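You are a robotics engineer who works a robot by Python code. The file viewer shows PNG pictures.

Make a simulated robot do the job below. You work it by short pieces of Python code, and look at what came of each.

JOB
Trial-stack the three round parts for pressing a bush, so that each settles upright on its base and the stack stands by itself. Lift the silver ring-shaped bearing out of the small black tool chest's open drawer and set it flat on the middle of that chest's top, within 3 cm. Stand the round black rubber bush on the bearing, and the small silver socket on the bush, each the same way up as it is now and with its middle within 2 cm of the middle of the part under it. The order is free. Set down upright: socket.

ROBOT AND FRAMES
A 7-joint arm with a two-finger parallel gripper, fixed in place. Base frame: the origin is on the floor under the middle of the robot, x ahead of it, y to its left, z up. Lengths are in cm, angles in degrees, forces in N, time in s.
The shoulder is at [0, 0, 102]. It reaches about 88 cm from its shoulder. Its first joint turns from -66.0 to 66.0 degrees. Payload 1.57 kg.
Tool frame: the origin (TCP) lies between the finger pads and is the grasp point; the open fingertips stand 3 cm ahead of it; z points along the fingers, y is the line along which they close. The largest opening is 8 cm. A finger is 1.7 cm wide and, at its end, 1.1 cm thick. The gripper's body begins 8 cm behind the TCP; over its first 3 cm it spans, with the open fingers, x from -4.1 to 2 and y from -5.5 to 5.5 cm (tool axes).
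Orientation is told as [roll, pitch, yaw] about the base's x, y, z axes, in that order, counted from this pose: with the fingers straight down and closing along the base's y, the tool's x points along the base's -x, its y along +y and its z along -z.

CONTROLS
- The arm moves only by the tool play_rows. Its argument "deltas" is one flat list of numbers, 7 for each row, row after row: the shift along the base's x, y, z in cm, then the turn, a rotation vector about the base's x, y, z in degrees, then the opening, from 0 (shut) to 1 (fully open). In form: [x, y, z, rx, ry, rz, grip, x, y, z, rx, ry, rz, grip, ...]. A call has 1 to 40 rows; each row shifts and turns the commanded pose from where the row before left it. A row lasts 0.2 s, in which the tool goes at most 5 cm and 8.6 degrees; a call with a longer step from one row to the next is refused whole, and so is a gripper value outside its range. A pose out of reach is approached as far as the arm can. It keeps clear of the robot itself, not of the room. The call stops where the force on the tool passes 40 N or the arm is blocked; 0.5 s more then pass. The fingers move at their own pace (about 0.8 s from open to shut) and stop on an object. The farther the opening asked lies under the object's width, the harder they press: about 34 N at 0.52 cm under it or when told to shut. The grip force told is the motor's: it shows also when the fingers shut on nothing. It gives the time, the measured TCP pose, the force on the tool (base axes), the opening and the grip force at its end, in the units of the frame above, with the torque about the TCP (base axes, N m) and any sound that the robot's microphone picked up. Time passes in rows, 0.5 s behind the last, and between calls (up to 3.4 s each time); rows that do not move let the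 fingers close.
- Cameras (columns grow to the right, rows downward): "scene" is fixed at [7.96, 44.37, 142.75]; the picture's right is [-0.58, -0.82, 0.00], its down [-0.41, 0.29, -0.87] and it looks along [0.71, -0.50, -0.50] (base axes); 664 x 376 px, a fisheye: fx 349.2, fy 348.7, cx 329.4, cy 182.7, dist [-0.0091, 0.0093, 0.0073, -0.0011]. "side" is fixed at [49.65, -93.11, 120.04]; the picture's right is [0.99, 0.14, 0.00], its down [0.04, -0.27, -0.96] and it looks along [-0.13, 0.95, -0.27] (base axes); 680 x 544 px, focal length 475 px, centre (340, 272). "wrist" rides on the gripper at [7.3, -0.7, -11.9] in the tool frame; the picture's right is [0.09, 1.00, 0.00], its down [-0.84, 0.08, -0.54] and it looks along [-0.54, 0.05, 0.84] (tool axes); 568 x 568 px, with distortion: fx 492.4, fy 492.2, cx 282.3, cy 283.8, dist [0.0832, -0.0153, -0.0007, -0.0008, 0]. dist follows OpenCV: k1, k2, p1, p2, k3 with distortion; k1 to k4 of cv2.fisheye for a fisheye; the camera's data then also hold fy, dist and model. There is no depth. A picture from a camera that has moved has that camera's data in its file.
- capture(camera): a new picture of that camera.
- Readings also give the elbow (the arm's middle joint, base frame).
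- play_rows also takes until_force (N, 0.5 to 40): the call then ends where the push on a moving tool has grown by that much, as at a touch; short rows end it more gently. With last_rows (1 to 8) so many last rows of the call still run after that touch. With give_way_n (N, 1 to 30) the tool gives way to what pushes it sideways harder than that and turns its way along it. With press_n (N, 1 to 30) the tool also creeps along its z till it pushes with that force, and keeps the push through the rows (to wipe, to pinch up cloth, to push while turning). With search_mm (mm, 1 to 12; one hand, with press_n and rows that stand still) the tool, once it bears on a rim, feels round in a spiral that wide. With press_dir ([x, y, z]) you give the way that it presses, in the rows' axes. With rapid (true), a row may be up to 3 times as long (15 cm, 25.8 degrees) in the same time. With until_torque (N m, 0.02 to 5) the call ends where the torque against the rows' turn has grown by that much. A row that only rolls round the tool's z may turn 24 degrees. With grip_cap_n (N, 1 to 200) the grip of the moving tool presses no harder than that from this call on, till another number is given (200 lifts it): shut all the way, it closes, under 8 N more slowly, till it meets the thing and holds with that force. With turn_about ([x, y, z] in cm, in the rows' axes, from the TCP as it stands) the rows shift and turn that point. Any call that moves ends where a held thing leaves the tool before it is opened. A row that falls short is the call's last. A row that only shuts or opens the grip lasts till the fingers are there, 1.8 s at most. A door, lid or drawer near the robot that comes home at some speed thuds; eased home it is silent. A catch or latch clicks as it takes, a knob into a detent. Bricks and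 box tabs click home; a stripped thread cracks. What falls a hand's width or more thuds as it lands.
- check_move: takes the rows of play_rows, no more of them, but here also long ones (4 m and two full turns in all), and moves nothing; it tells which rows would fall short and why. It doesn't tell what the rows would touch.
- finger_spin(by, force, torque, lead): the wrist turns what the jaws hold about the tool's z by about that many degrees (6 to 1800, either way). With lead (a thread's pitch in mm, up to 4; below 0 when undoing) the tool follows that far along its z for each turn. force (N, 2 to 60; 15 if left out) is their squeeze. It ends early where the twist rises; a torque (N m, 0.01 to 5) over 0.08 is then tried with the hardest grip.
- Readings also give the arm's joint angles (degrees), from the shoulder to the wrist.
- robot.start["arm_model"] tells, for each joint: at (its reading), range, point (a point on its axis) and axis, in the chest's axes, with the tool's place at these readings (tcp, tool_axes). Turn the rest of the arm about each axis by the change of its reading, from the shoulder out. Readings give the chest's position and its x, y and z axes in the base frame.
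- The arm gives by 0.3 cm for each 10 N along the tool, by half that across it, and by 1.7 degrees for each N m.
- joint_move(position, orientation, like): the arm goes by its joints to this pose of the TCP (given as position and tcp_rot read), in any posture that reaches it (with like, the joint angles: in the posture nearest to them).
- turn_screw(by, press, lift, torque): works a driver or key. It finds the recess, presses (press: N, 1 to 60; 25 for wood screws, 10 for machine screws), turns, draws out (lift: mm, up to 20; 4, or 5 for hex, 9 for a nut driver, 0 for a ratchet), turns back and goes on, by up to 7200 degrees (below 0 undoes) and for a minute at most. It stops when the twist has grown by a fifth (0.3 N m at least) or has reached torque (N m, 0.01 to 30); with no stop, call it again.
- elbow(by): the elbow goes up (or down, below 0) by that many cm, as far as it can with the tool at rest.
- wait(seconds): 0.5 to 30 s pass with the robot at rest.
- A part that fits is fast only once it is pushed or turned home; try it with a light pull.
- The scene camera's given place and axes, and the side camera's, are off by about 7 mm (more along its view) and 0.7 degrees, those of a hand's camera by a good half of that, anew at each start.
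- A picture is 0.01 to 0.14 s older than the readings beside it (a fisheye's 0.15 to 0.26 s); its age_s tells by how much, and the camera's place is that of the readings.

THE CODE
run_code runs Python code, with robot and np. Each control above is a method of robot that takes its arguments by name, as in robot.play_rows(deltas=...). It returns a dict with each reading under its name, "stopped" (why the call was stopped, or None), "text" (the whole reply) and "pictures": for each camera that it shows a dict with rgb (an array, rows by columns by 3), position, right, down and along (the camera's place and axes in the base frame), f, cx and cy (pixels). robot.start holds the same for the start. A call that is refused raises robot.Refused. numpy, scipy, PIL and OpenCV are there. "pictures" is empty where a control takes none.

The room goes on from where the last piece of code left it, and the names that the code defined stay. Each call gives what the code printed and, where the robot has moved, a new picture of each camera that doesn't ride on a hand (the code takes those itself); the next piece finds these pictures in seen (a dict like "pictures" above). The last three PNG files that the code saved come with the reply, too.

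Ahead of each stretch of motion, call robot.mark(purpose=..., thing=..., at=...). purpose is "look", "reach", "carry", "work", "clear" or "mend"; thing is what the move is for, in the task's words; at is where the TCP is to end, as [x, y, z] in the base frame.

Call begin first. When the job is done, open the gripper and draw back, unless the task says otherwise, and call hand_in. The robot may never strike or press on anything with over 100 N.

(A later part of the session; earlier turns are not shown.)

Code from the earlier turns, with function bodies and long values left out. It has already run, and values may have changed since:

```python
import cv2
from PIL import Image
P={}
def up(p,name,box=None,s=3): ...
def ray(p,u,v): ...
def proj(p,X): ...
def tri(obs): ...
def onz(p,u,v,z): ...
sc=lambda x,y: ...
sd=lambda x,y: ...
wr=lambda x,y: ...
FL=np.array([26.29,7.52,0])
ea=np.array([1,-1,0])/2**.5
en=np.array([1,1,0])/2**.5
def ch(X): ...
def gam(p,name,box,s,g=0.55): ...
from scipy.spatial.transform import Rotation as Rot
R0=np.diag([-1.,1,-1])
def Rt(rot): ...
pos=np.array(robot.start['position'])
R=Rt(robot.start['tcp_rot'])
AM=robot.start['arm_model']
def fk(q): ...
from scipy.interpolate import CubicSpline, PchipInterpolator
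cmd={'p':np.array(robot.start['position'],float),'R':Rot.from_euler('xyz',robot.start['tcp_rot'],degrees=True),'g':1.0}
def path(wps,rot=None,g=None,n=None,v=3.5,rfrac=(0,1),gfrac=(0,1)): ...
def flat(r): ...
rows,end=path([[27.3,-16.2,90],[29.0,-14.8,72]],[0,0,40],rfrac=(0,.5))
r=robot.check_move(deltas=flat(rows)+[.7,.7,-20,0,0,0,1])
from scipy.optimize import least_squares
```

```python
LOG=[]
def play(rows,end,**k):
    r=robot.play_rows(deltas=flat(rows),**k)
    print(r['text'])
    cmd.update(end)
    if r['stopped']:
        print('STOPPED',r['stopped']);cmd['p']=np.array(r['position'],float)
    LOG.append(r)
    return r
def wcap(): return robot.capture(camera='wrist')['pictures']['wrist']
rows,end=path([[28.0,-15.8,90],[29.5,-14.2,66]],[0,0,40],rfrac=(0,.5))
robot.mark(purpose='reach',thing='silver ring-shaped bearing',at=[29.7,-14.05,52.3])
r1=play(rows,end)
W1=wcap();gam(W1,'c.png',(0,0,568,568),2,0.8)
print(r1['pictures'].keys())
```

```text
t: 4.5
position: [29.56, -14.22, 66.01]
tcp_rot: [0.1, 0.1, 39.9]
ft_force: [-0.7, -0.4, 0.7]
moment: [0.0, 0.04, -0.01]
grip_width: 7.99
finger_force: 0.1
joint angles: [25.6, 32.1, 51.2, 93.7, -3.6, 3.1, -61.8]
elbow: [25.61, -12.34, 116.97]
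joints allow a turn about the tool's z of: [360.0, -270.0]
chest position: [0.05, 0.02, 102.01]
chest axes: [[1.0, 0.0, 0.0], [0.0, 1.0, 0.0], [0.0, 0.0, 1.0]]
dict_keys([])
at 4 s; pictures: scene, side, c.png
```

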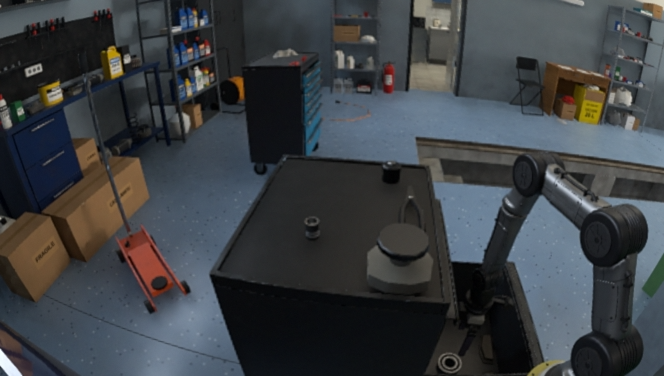

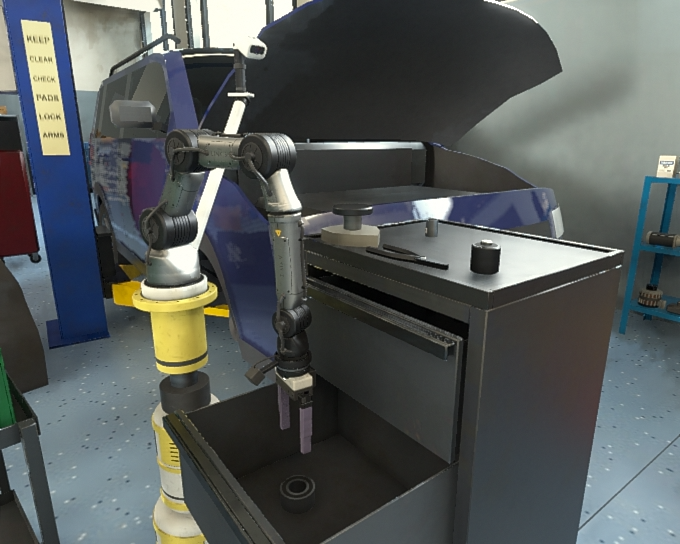

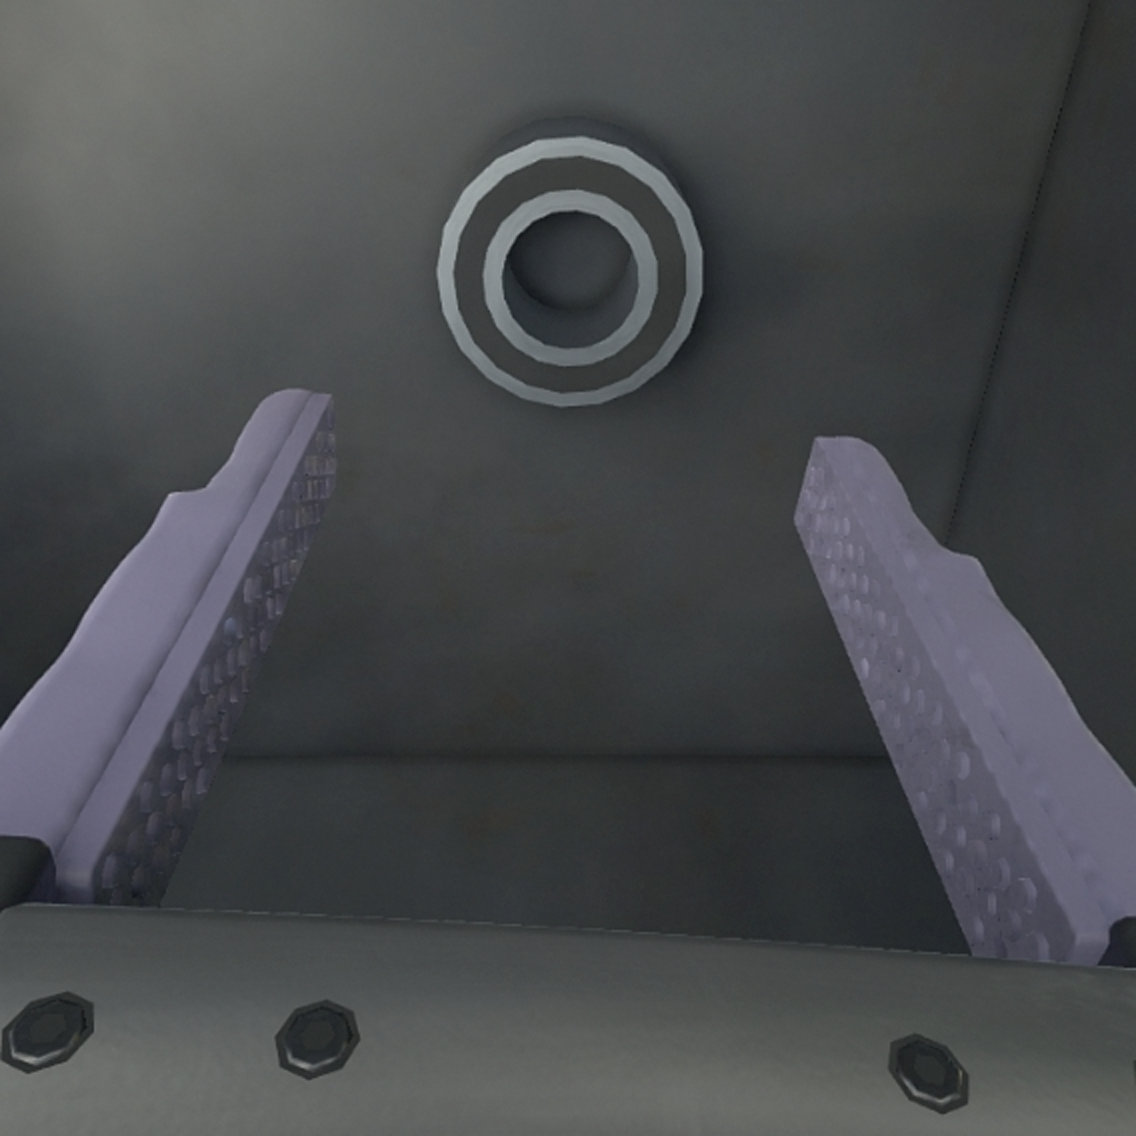

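```python
from scipy.ndimage import map_coordinates, gaussian_filter
def edges(p,C,r0,r1,sign,angs=None,sig=0.7):
    g=gaussian_filter(p['rgb'].astype(float).mean(2),sig);out=[]
    if angs is None: angs=np.arange(0,360,5)
    rr=np.linspace(r0,r1,80)
    for a in np.radians(angs):
        X=np.array(C)+np.outer(rr,[np.cos(a),np.sin(a),0]);uv=proj(p,X)
        v=map_coordinates(g,[uv[:,1],uv[:,0]],order=3);d=np.gradient(v)
        d=np.abs(d) if sign==0 else d*sign
        i=d.argmax()
        if 1<i<78: out.append(uv[i])
    return np.array(out)
def back(p,uv,z):
    o=[]
    for u,v in uv:
        a,d=ray(p,u,v);o.append(a+d*(z-a[2])/d[2])
    return np.array(o)
def cfit(X):
    f=lambda x:np.linalg.norm(X[:,:2]-x[:2],axis=1)-x[2]
    s=least_squares(f,np.r_[X[:,:2].mean(0),1],loss='soft_l1',f_scale=0.03)
    return s.x.round(3),round(float(np.median(np.abs(s.fun))),3)
W0=P['wrist']
C1=onz(W1,285,139,52);C0=onz(W0,300.3,44.3,52)
e1=edges(W1,C1,3.3,4.0,-1);e0=edges(W0,C0,3.2,4.2,-1);e1i=edges(W1,C1,1.4,2.1,1)
for z in (51,51.5,52,52.5,53):
    print(z,cfit(back(W1,e1,z)),cfit(back(W0,e0,z)),cfit(back(W1,e1i,z)))
S1=dict(seen)
pos=np.array(r1['position']);R=Rt(r1['tcp_rot'])
print(proj(S1['side'],[pos+R@np.array([x,y,3]) for y in(-4,4) for x in (.85,-.85)]).round(1).tolist())
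gam(S1['side'],'b.png',(250,400,350,520),10)
print(W1['position'],R.T@(W1['position']-pos),R.T@W1['right'],R.T@W1['down'],R.T@W1['along'])
```

```text
51 (array([ 29.927, -13.712,   3.6  ]), 0.01) (array([ 30.241, -14.213,   3.59 ]), 0.012) (array([ 29.927, -13.713,   1.859]), 0.006)
51.5 (array([ 29.824, -13.819,   3.533]), 0.01) (array([ 30.178, -14.236,   3.57 ]), 0.012) (array([ 29.823, -13.82 ,   1.825]), 0.006)
52 (array([ 29.721, -13.926,   3.466]), 0.01) (array([ 30.115, -14.259,   3.549]), 0.012) (array([ 29.72 , -13.927,   1.79 ]), 0.006)
52.5 (array([ 29.618, -14.033,   3.4  ]), 0.01) (array([ 30.052, -14.282,   3.529]), 0.012) (array([ 29.617, -14.034,   1.756]), 0.006)
53 (array([ 29.515, -14.14 ,   3.333]), 0.01) (array([ 29.989, -14.304,   3.509]), 0.012) (array([ 29.514, -14.141,   1.721]), 0.006)
[[299.5, 452.6], [307.5, 449.6], [281.3, 431.2], [288.9, 428.6]]
[ 24.36 -19.49  77.99] [  7.39059616  -0.68653464 -11.96833567] [0.09002072 0.99592967 0.00159534] [-0.83767111  0.07664006 -0.5407299 ] [-0.53857503  0.04724817  0.84124504]
at 4 s; pictures: b.png
```

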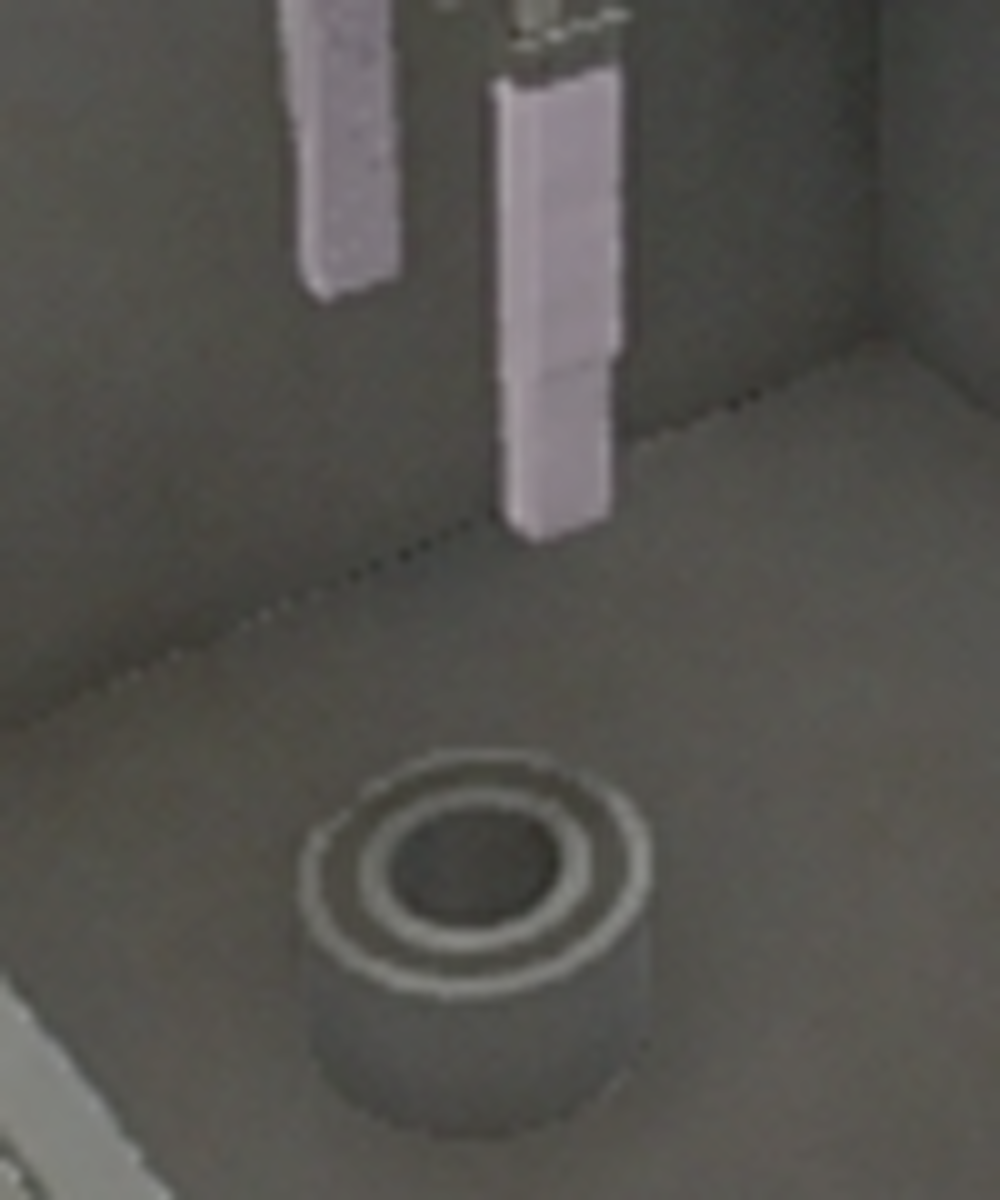

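```python
def fixw(p,du=3.3):
    # share the fingertip offset between a shift and a turn of the camera
    q=dict(p);q['position']=p['position']-p['right']*(du*0.6/492*16.5);q['cx']=p['cx']+du*0.4;return q
uv=proj(W1,[29.721,-13.926,52])[0]
print(tri([(fixw(W1),*uv),(S1['side'],296.4,488.0)]))
for z in (51.2,51.6,52): print(cfit(back(fixw(W1),e1,z)))
# height from side silhouette
C=np.array([29.9,-13.95,51.6]);a=np.radians(np.arange(0,360,3))
for h in (0,3.3,3.6,3.9):
    u=proj(S1['side'],C+np.c_[3.52*np.cos(a),3.52*np.sin(a),-h+0*a]);print(h,u.min(0).round(1),u.max(0).round(1))
    u=proj(W1,np.array([29.8,-13.84,51.6])+np.c_[1.82*np.cos(a),1.82*np.sin(a),-h+0*a]);print('   bore',(u.max(0)*2+.5).round(1))
```

```text
(array([ 29.79, -14.02,  51.73]), [0.09, 0.09])
(array([ 29.984, -13.852,   3.573]), 0.011)
(array([ 29.9  , -13.936,   3.52 ]), 0.011)
(array([ 29.817, -14.021,   3.466]), 0.011)
0 [280.  476.3] [314.8 500.9]
   bore [638.3 348.3]
3.3 [280.5 489.5] [315.  514.7]
   bore [631.4 309.8]
3.6 [280.6 490.6] [315. 516.]
   bore [630.8 306.6]
3.9 [280.6 491.8] [315.  517.2]
   bore [630.3 303.5]
at 4 s; pictures: none, as the robot has not moved
```

```python
rows,end=path([[29.83,-13.93,55.6]],v=2.5)
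r2=play(rows,end)
W2=wcap();gam(W2,'c.png',(0,0,568,568),2,0.8)
e2=edges(W2,[29.8,-13.84,51.6],3.3,3.9,-1);e2i=edges(W2,[29.8,-13.84,51.6],1.5,2.1,1)
for z in (51.2,51.4,51.6,51.8,52): print(z,cfit(back(fixw(W1),e1,z)),cfit(back(fixw(W2),e2,z)),cfit(back(fixw(W1),e1i,z))[0][2],cfit(back(fixw(W2),e2i,z))[0][2])
```

```text
t: 6.3
position: [29.77, -13.76, 55.66]
tcp_rot: [0.1, 0.1, 39.9]
ft_force: [0.5, 0.5, -0.8]
moment: [-0.01, 0.03, 0.01]
grip_width: 7.99
finger_force: 0.1
joint angles: [24.8, 54.6, 44.6, 86.3, 2.2, -5.4, -66.8]
elbow: [30.19, -13.91, 106.82]
joints allow a turn about the tool's z of: [360.0, -270.0]
chest position: [0.05, 0.02, 102.01]
chest axes: [[1.0, 0.0, 0.0], [0.0, 1.0, 0.0], [0.0, 0.0, 1.0]]
51.2 (array([ 29.984, -13.852,   3.573]), 0.011) (array([ 29.803, -13.82 ,   3.56 ]), 0.013) 1.845 1.843
51.4 (array([ 29.942, -13.894,   3.546]), 0.011) (array([ 29.74 , -13.884,   3.516]), 0.013) 1.832 1.82
51.6 (array([ 29.9  , -13.936,   3.52 ]), 0.011) (array([ 29.676, -13.949,   3.473]), 0.012) 1.818 1.798
51.8 (array([ 29.859, -13.979,   3.493]), 0.011) (array([ 29.613, -14.013,   3.43 ]), 0.012) 1.804 1.775
52 (array([ 29.817, -14.021,   3.466]), 0.011) (array([ 29.549, -14.078,   3.386]), 0.012) 1.79 1.753
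at 6 s; pictures: scene, side, c.png
```

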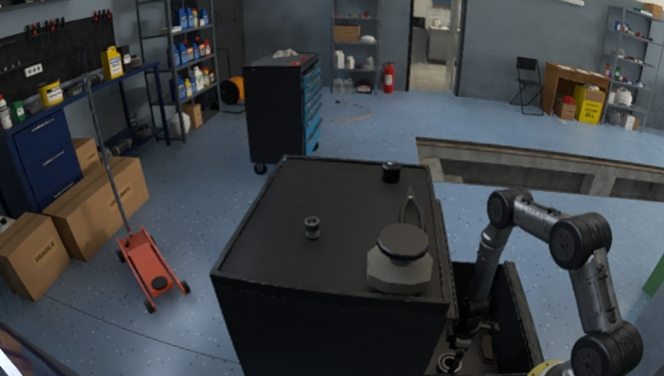

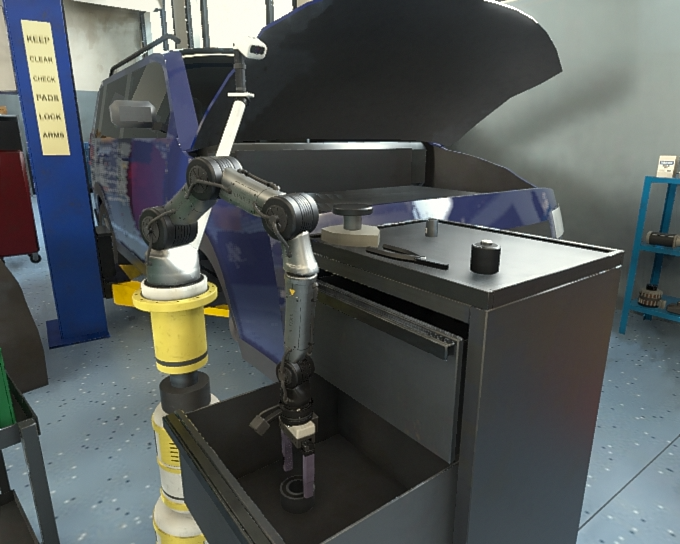

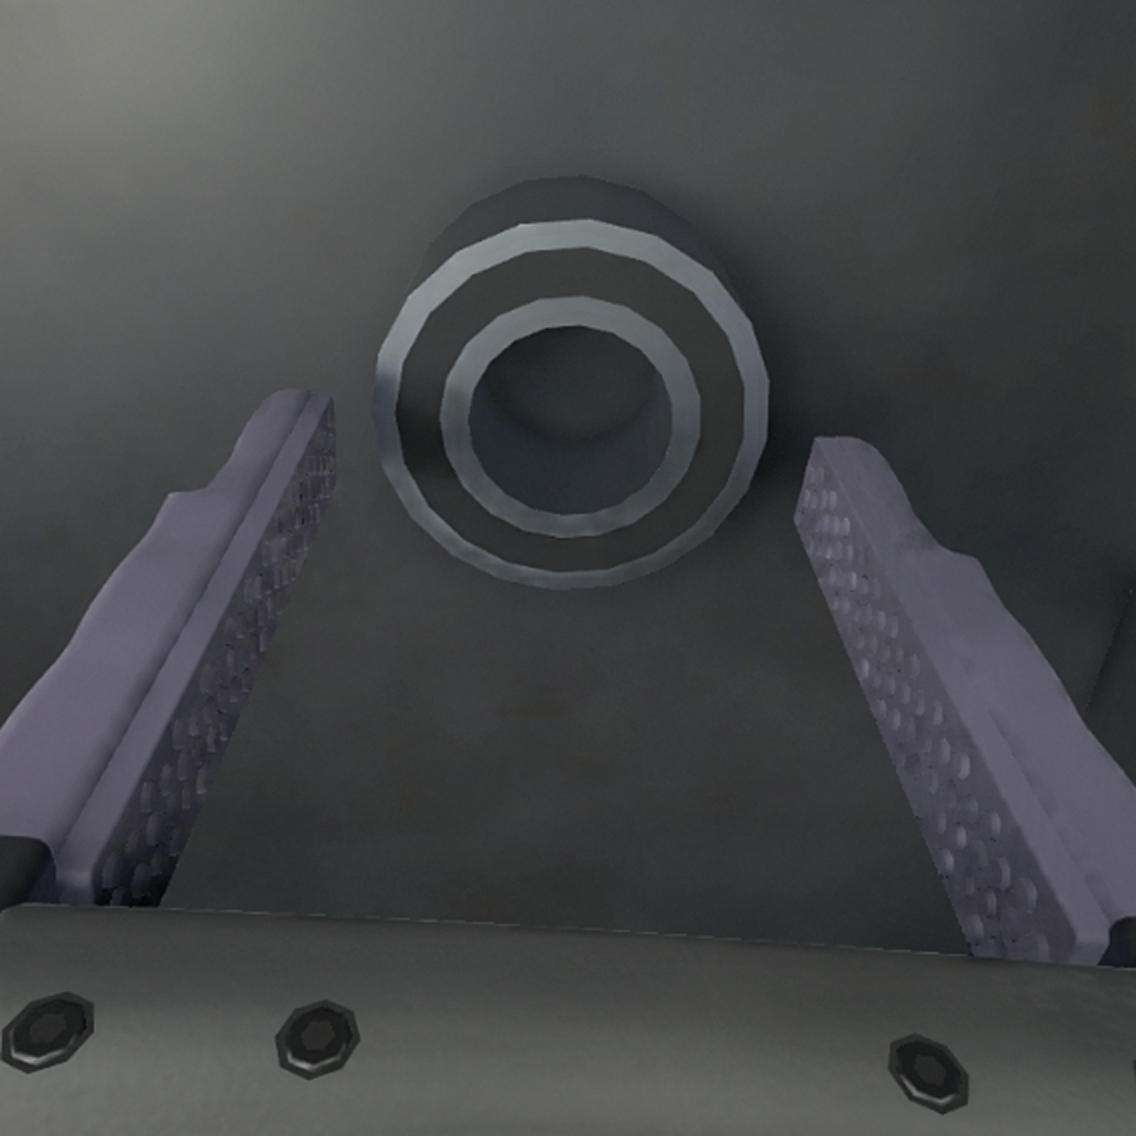

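```python
rows,end=path([[29.83,-13.90,51.7]],n=6)
r3=play(rows,end,until_force=6)
if not r3['stopped']:
    r4=play(np.array([[0,0,0,0,0,0,0]]),{'g':0.0})
W3=wcap();gam(W3,'c.png',(0,0,568,568),2,0.8)
```

```text
t: 8.3
position: [29.72, -13.72, 51.78]
tcp_rot: [0.0, 0.2, 39.8]
ft_force: [0.2, -0.2, -0.2]
moment: [0.01, -0.05, 0.03]
grip_width: 7.99
finger_force: 0.0
joint angles: [24.7, 61.4, 44.4, 80.7, 1.9, -6.3, -66.4]
elbow: [30.31, -13.94, 103.09]
joints allow a turn about the tool's z of: [360.0, -270.0]
chest position: [0.05, 0.02, 102.01]
chest axes: [[1.0, 0.0, 0.0], [0.0, 1.0, 0.0], [0.0, 0.0, 1.0]]
t: 9.3
position: [29.73, -13.76, 51.9]
tcp_rot: [-0.1, 0.1, 39.8]
ft_force: [-0.8, -2.0, 1.7]
mean force: [0.45, 0.04, 0.58]
moment: [-0.2, 0.23, 0.07]
grip_width: 7.13
finger_force: 34.0
joint angles: [24.7, 61.3, 44.4, 80.6, 1.5, -6.4, -66.0]
elbow: [30.31, -13.94, 103.09]
joints allow a turn about the tool's z of: [360.0, -270.0]
chest position: [0.05, 0.02, 102.01]
chest axes: [[1.0, 0.0, 0.0], [0.0, 1.0, 0.0], [0.0, 0.0, 1.0]]
at 9 s; pictures: scene, side, c.png
```

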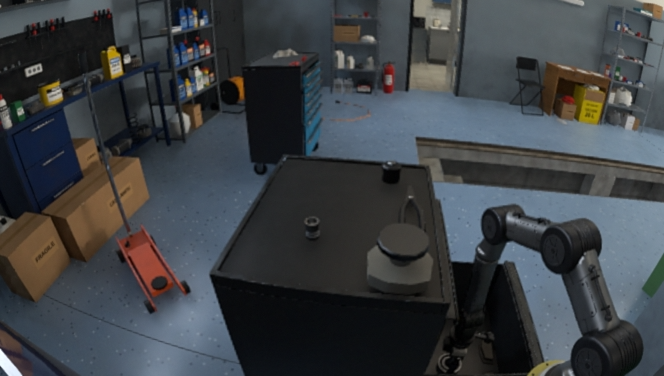

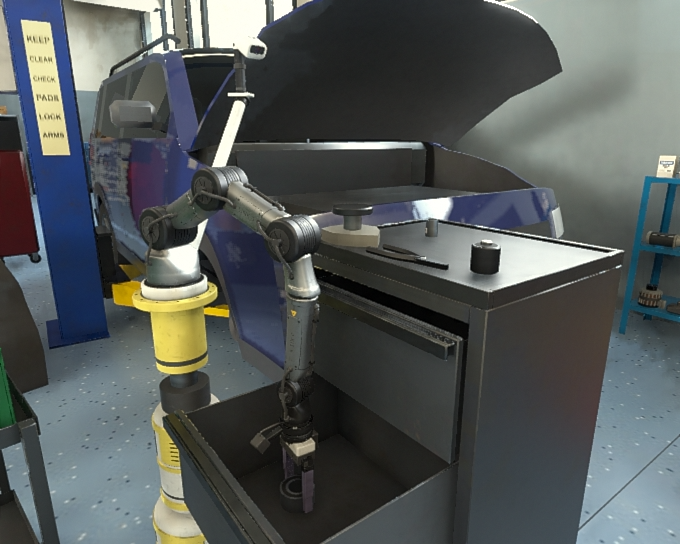

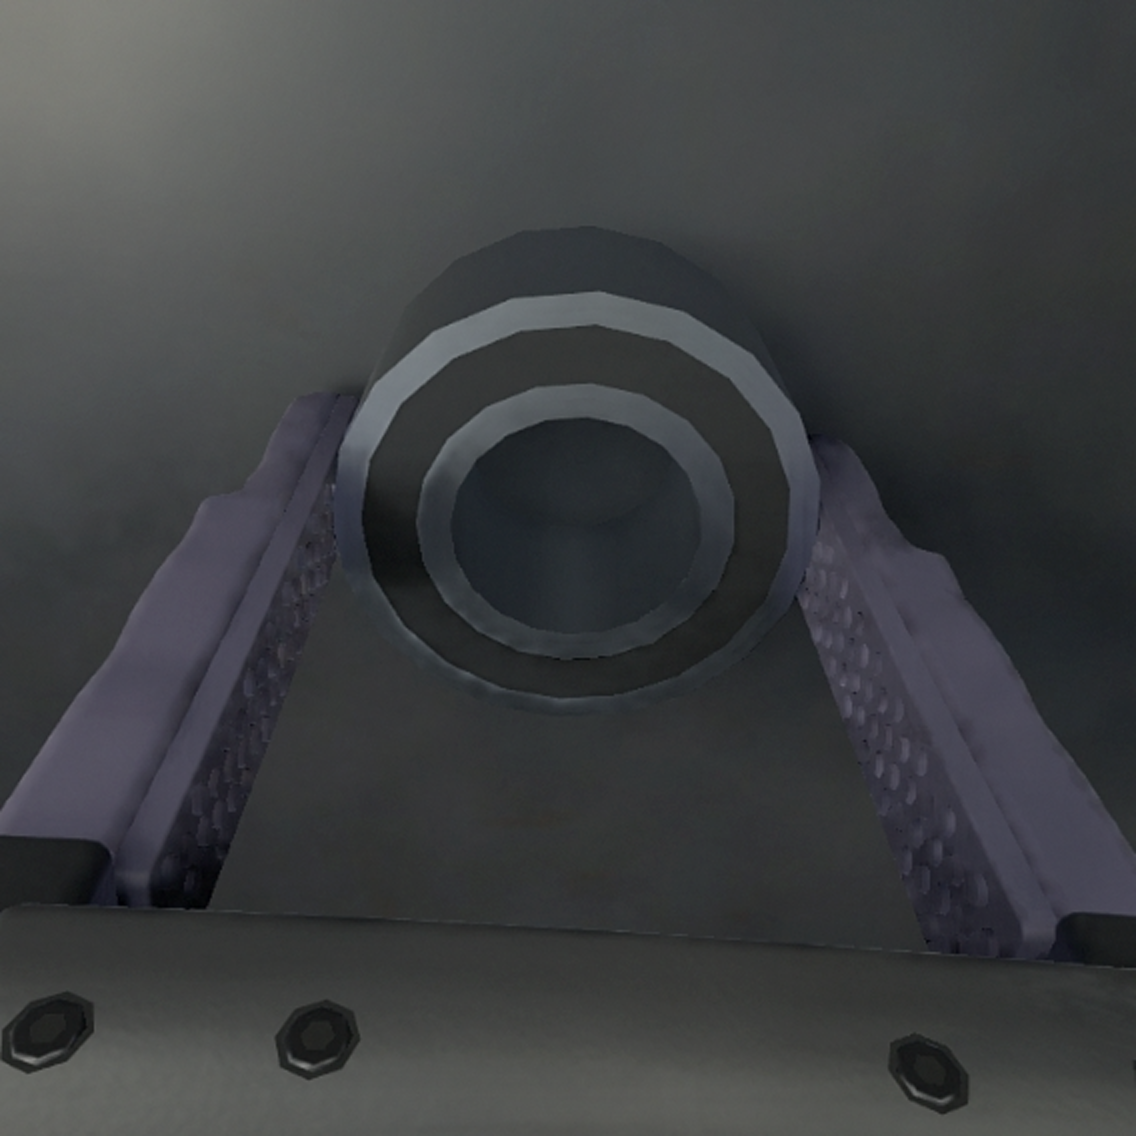

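```python
MID=np.array([58.85,4.93])
rows,end=path([[29.4,-14.3,62],[28.8,-14.9,92],[30.8,-13.4,106],[39,-8,112.5],[53,1.2,112],[58.85,4.93,106]],[0,0,0],rfrac=(.52,.95),v=3.2)
print(len(rows),np.abs(rows).max(0),robot.check_move(deltas=flat(rows))['text'])
for q in cmd['p']+np.cumsum(rows[:,:3],0)[12:24]: print(ch(q),end=' ')
robot.mark(purpose='carry',thing='silver ring-shaped bearing',at=[58.85,4.93,102.5])
r5=play(rows,end)
W4=wcap();gam(W4,'c.png',(0,0,568,568),2,0.8)
```

```text
32 [2.59577945 1.70868482 3.1012873  0.         0.         3.10077519
 0.        ] every row is in reach
[ 17.6 -14.1  88.9] [ 17.6 -14.1  92. ] [ 17.6 -13.9  95.1] [ 17.7 -13.6  98.2] [ 17.8 -13.  101.2] [ 17.9 -12.2 104.2] [ 18.1 -11.  107. ] [ 18.5  -8.9 109.3] [ 19.   -6.5 111.1] [ 19.6  -3.7 112.3] [ 20.2  -0.6 112.5] [ 20.9   2.4 112.5] t: 16.2
position: [58.84, 4.99, 106.07]
tcp_rot: [0.0, -0.2, 0.1]
ft_force: [0.9, 0.7, -6.0]
moment: [-0.03, -0.03, 0.01]
grip_width: 7.13
finger_force: 34.1
joint angles: [-4.8, 51.9, -3.6, 38.2, 0.1, 93.4, 4.8]
elbow: [30.41, 2.54, 123.74]
joints allow a turn about the tool's z of: [160.0, -170.0]
chest position: [0.06, 0.02, 102.01]
chest axes: [[1.0, 0.0, -0.0001], [0.0, 1.0, 0.0], [0.0001, 0.0, 1.0]]
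at 16 s; pictures: scene, side, c.png
```

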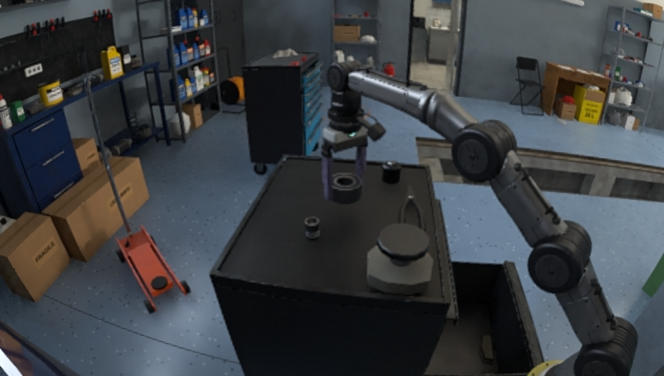

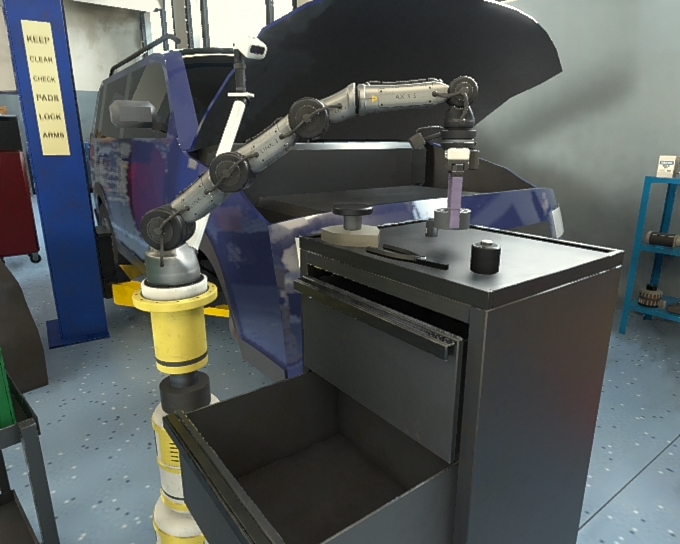

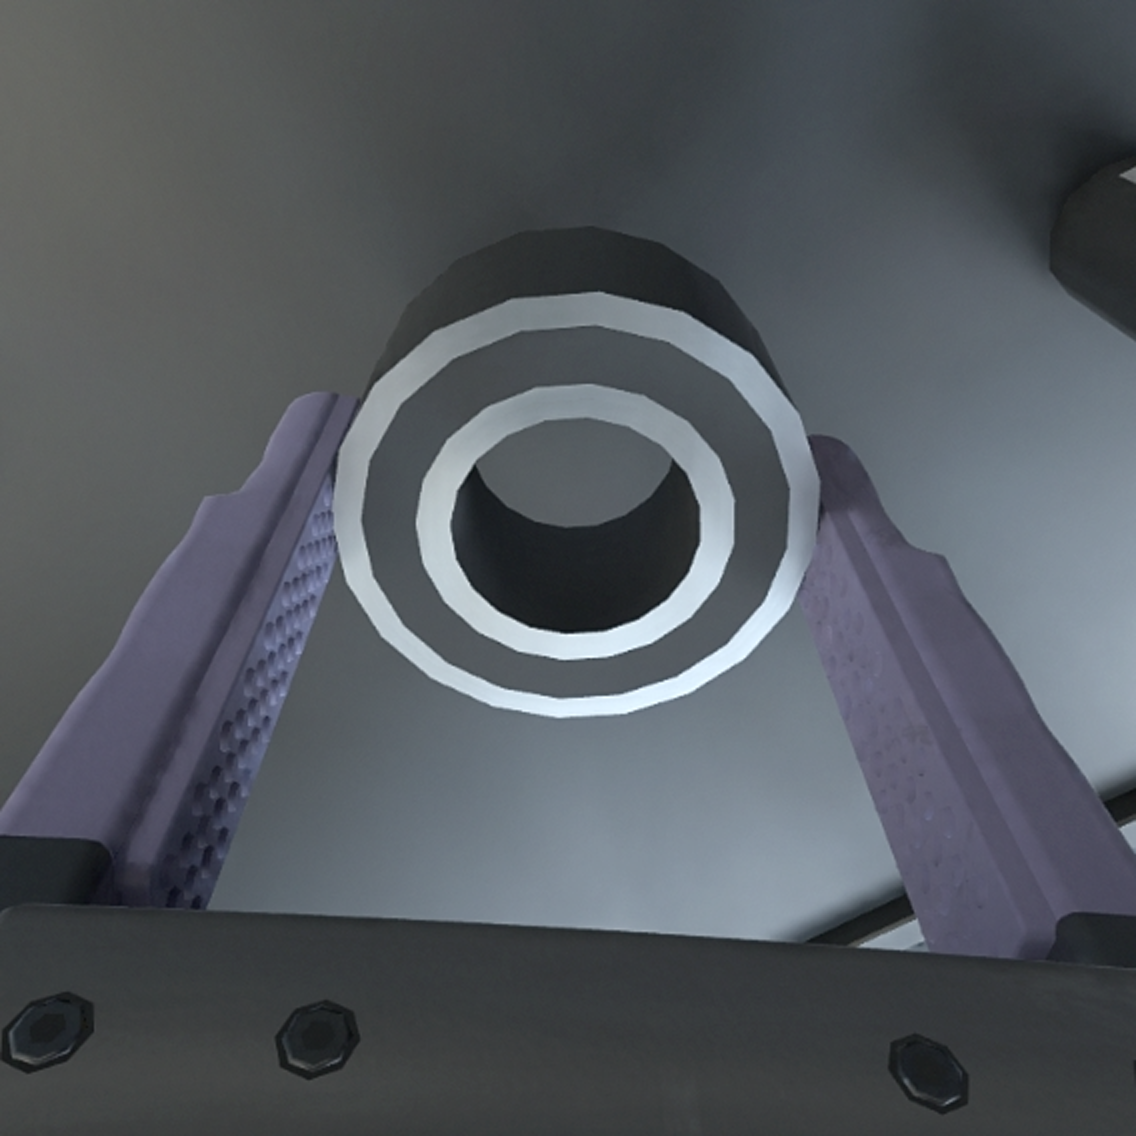

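```python
S5=dict(seen)
e4=edges(W4,[58.85,5,105.3],3.3,3.9,-1,angs=np.r_[-60:60:5,120:240:5]);e4i=edges(W4,[58.85,5,105.3],1.5,2.1,1)
for z in (105.0,105.2,105.4,105.6): print(z,cfit(back(W4,e4,z)),cfit(back(fixw(W4),e4,z)),cfit(back(fixw(W4),e4i,z)))
pos=np.array(r5['position']);R=Rt(r5['tcp_rot'])
for c in S5:
    print(c,proj(S5[c],[pos+R@np.array([x,y,3]) for y in(-3.56,3.56) for x in (.85,-.85)]).round(1).tolist(),proj(S5[c],[58.85,5,105.3]))
gam(S5['side'],'b.png',(410,180,510,280),11,.7)
gam(S5['scene'],'a.png',(295,145,405,245),11,.6)
```

```text
105.0 (array([59.092,  5.243,  3.663]), 0.014) (array([59.102,  5.137,  3.664]), 0.012) (array([59.092,  5.134,  1.892]), 0.007)
105.2 (array([58.973,  5.229,  3.606]), 0.013) (array([58.983,  5.124,  3.607]), 0.012) (array([58.973,  5.121,  1.863]), 0.007)
105.4 (array([58.854,  5.215,  3.549]), 0.013) (array([58.864,  5.111,  3.55 ]), 0.012) (array([58.854,  5.108,  1.833]), 0.007)
105.6 (array([58.735,  5.201,  3.493]), 0.013) (array([58.745,  5.097,  3.493]), 0.012) (array([58.736,  5.095,  1.804]), 0.007)
scene [[357.5, 189.5], [352.7, 186.3], [331.2, 199.7], [326.6, 196.2]] [[342.46285341 183.91761446]]
side [[448.2, 227.9], [457.0, 228.1], [445.4, 221.9], [453.7, 222.0]] [[451.68719693 213.96509844]]
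at 16 s; pictures: b.png, a.png
```

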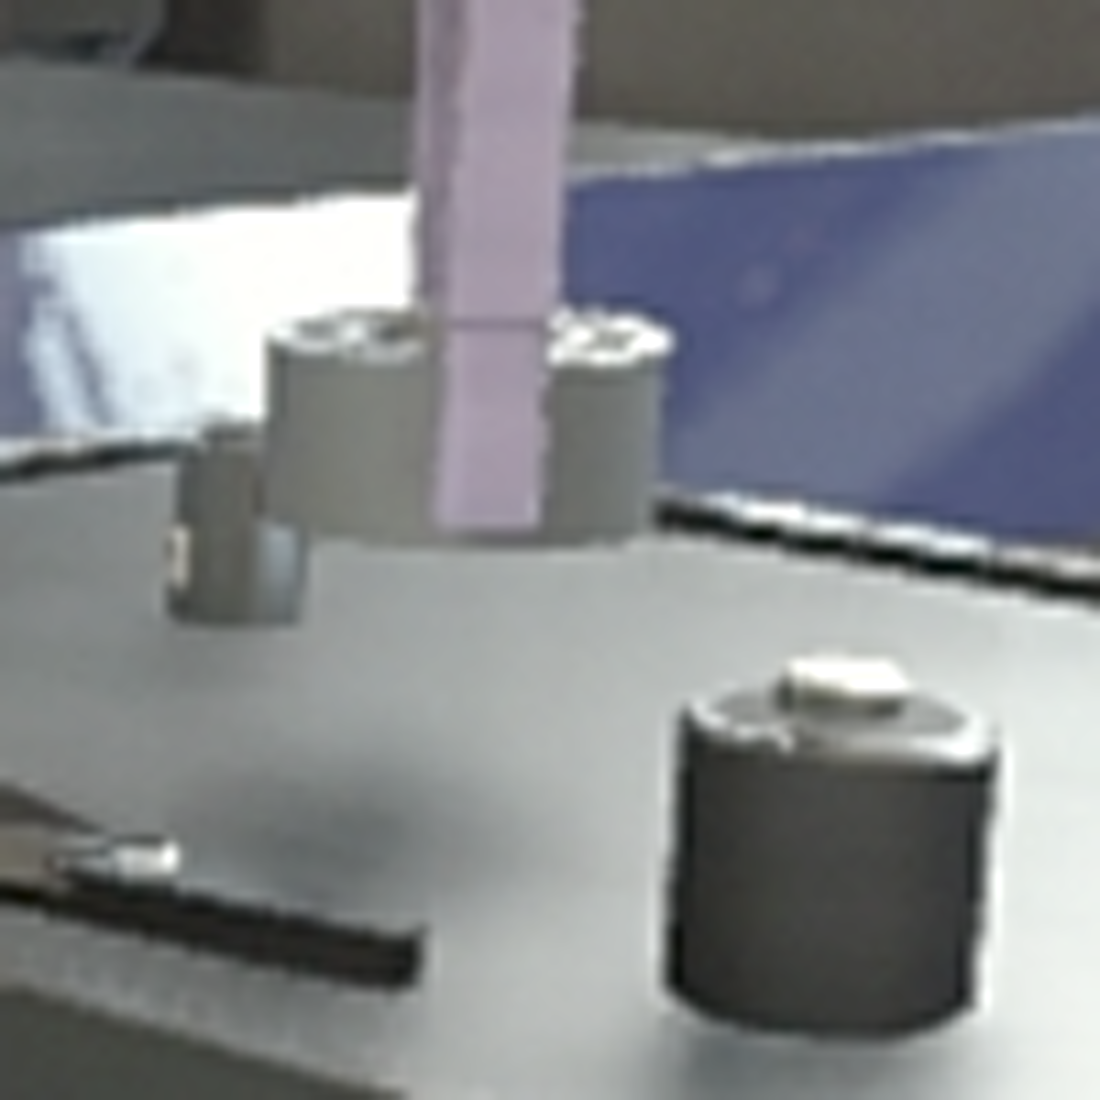

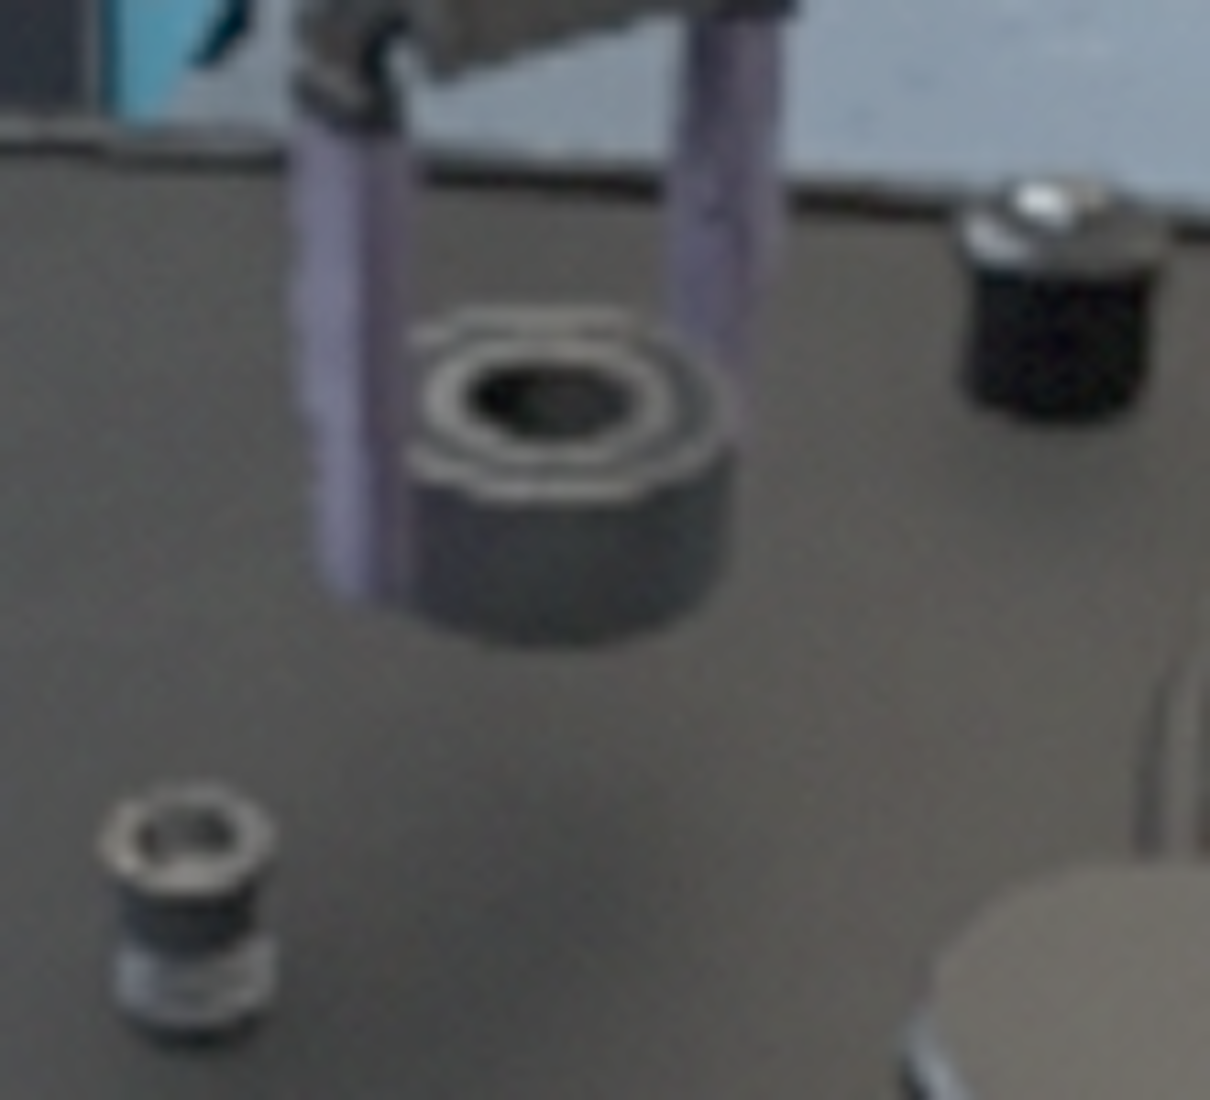

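```python
rows=np.array([[-.02,.06,-.5,0,0,0,0]]*6+[[0,0,-.25,0,0,0,0]]*2+[[0,0,-.12,0,0,0,0]]*14)
r6=play(rows,{'p':cmd['p']+rows[:,:3].sum(0)},until_force=5)
W5=wcap();gam(W5,'c.png',(0,0,568,568),2,0.8)
gam(robot.capture(camera='side')['pictures']['side'],'b.png',(410,180,510,280),11,.7)
```

```text
t: 20.2
position: [58.71, 5.32, 101.89]
tcp_rot: [0.0, 0.0, 0.1]
ft_force: [-0.1, 0.8, -4.6]
moment: [-0.01, 0.01, 0.03]
grip_width: 7.13
finger_force: 34.2
joint angles: [-5.1, 48.7, 0.9, 46.1, 0.0, 84.4, 5.0]
elbow: [29.84, 2.8, 124.1]
joints allow a turn about the tool's z of: [160.0, -170.0]
chest position: [0.06, 0.02, 102.01]
chest axes: [[1.0, 0.0, -0.0001], [0.0, 1.0, 0.0], [0.0001, 0.0, 1.0]]
stopped in row 18: the force on the tool changed by as much as was asked; the commanded pose now lies on the row's line, as far along as the tool got
STOPPED stopped in row 18: the force on the tool changed by as much as was asked; the commanded pose now lies on the row's line, as far along as the tool got
at 20 s; pictures: scene, side, c.png, b.png
```

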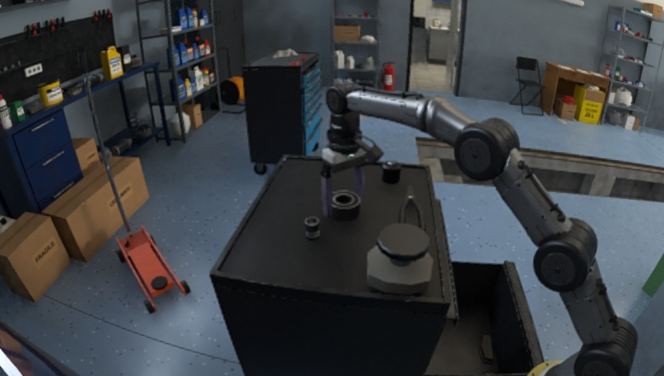

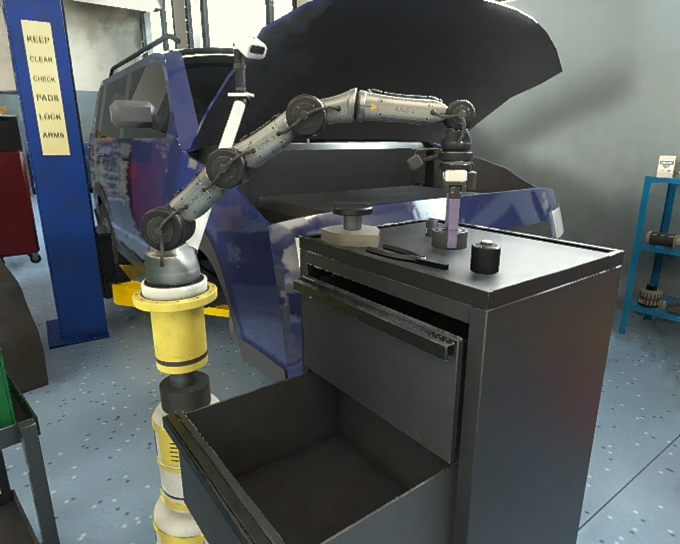

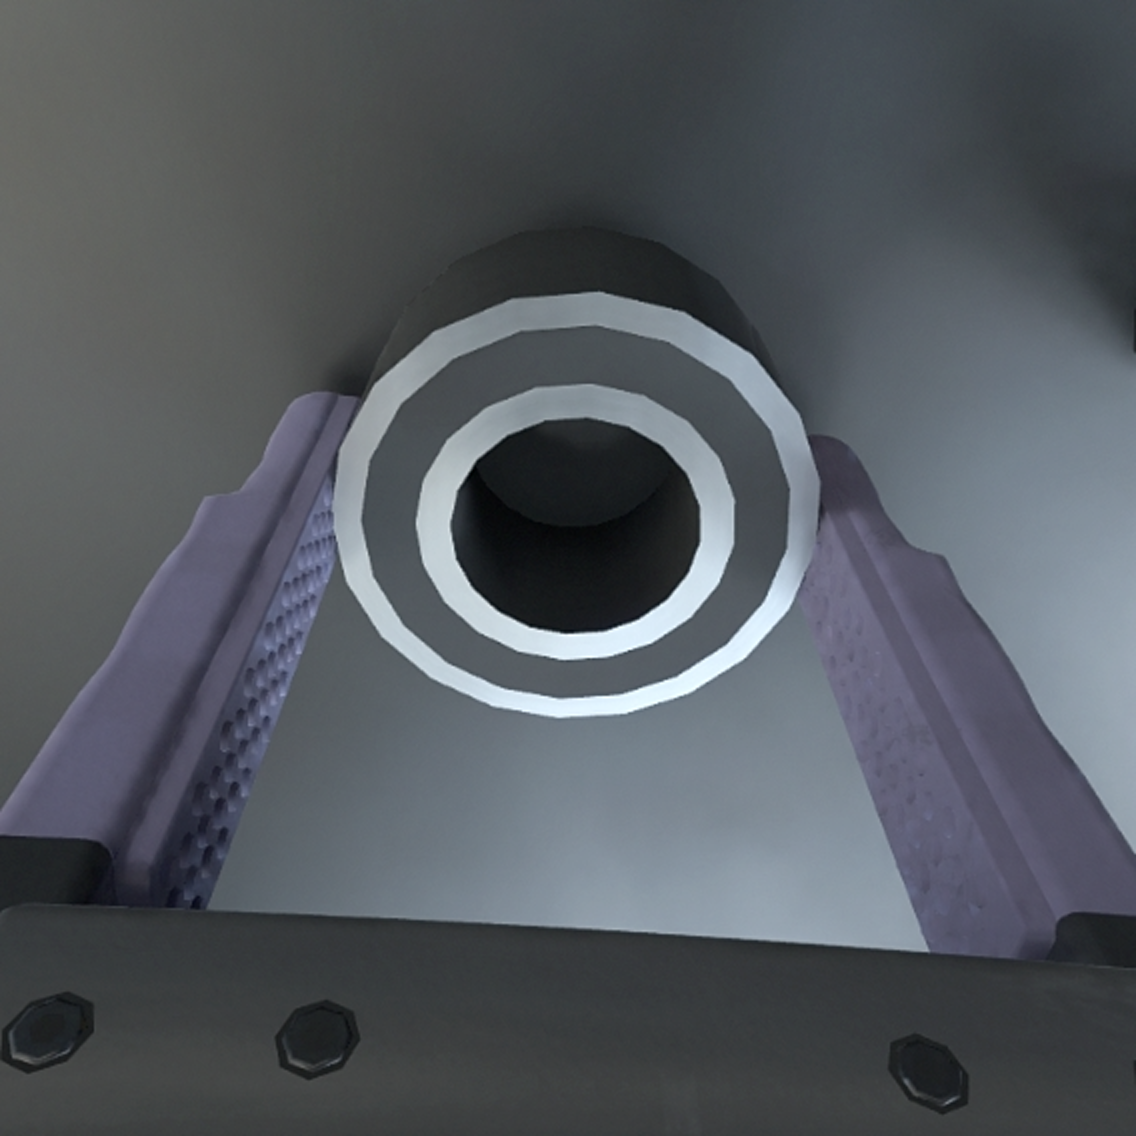

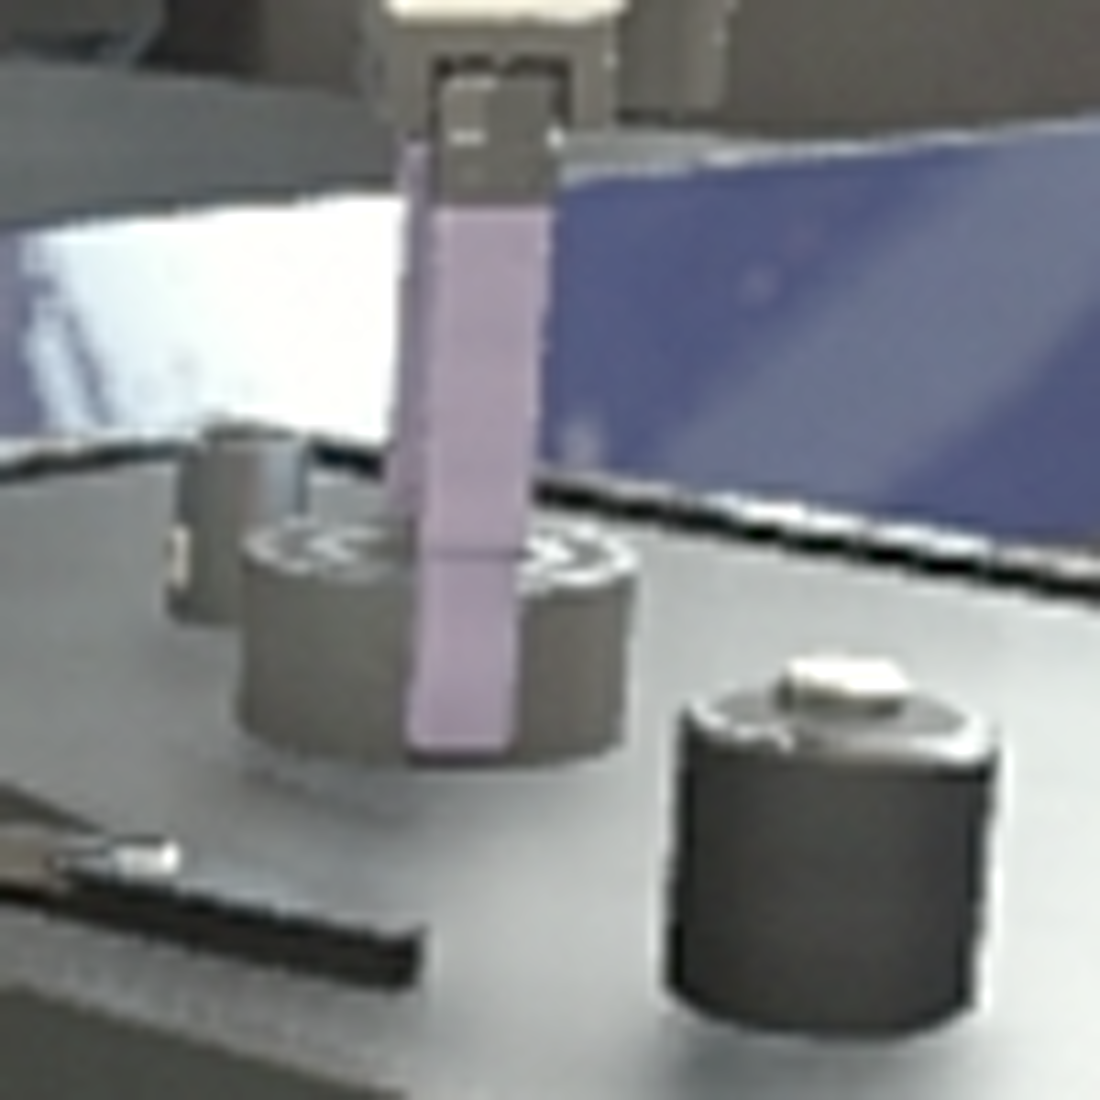

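```python
robot.mark(purpose='clear',thing='silver ring-shaped bearing',at=[58.71,5.32,101.9])
r7=play(np.array([[0,0,0,0,0,0,1.]]),{'g':1.0})
W6=wcap()
rows,end=path([[58.71,5.32,105.6],[59.3,2.5,109.6],[61.6,-7.5,110.4],[62.8,-13.0,108.3]],g=0.88,gfrac=(.4,.9),v=2.6)
print(rows.round(2))
robot.mark(purpose='reach',thing='round black rubber bush',at=[62.8,-13.0,102.6])
r8=play(rows,end)
W7=wcap();gam(W7,'c.png',(0,0,568,568),2,0.8)
gam(robot.capture(camera='side')['pictures']['side'],'b.png',(410,180,510,280),11,.7)
```

```text
t: 20.9
position: [58.75, 5.16, 102.01]
tcp_rot: [0.0, -0.1, 0.1]
ft_force: [0.7, 0.5, 0.0]
mean force: [-0.05, 0.01, -0.82]
moment: [-0.03, -0.01, -0.02]
grip_width: 8.02
finger_force: 0.2
joint angles: [-5.1, 48.7, 0.8, 46.0, 0.0, 84.5, 5.0]
elbow: [29.84, 2.8, 124.1]
joints allow a turn about the tool's z of: [160.0, -170.0]
chest position: [0.05, 0.02, 102.01]
chest axes: [[1.0, 0.0, 0.0], [0.0, 1.0, 0.0], [0.0, 0.0, 1.0]]
[[ 0.    0.    0.84  0.    0.    0.    1.  ]
 [ 0.    0.    1.68  0.    0.    0.    1.  ]
 [ 0.06 -0.31  2.48  0.    0.    0.    1.  ]
 [ 0.3  -1.43  2.04  0.    0.    0.    1.  ]
 [ 0.49 -2.26  0.88  0.    0.    0.    1.  ]
 [ 0.56 -2.44  0.29  0.    0.    0.    0.98]
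 [ 0.57 -2.45  0.18  0.    0.    0.    0.95]
 [ 0.57 -2.46  0.09  0.    0.    0.    0.93]
 [ 0.55 -2.46 -0.08  0.    0.    0.    0.9 ]
 [ 0.51 -2.33 -0.82  0.    0.    0.    0.88]
 [ 0.32 -1.46 -0.78  0.    0.    0.    0.88]
 [ 0.15 -0.72 -0.41  0.    0.    0.    0.88]]
t: 22.1
position: [59.36, 2.68, 109.3]
tcp_rot: [0.1, -0.1, 0.1]
ft_force: [1.0, 0.0, -0.4]
moment: [0.04, 0.0, 0.0]
grip_width: 8.02
finger_force: 0.1
joint angles: [-2.4, 62.3, -9.5, 18.7, 0.1, 108.5, 2.3]
elbow: [32.45, 1.52, 119.46]
out of reach, approached as far as the arm can: row 5 (row 5: the arm is stretched; short by 1.3 cm and 0.0 degrees)
joints allow a turn about the tool's z of: [170.0, -170.0]
chest position: [0.05, 0.02, 102.01]
chest axes: [[1.0, 0.0, 0.0], [0.0, 1.0, 0.0], [0.0, 0.0, 1.0]]
at 22 s; pictures: scene, side, c.png, b.png
```

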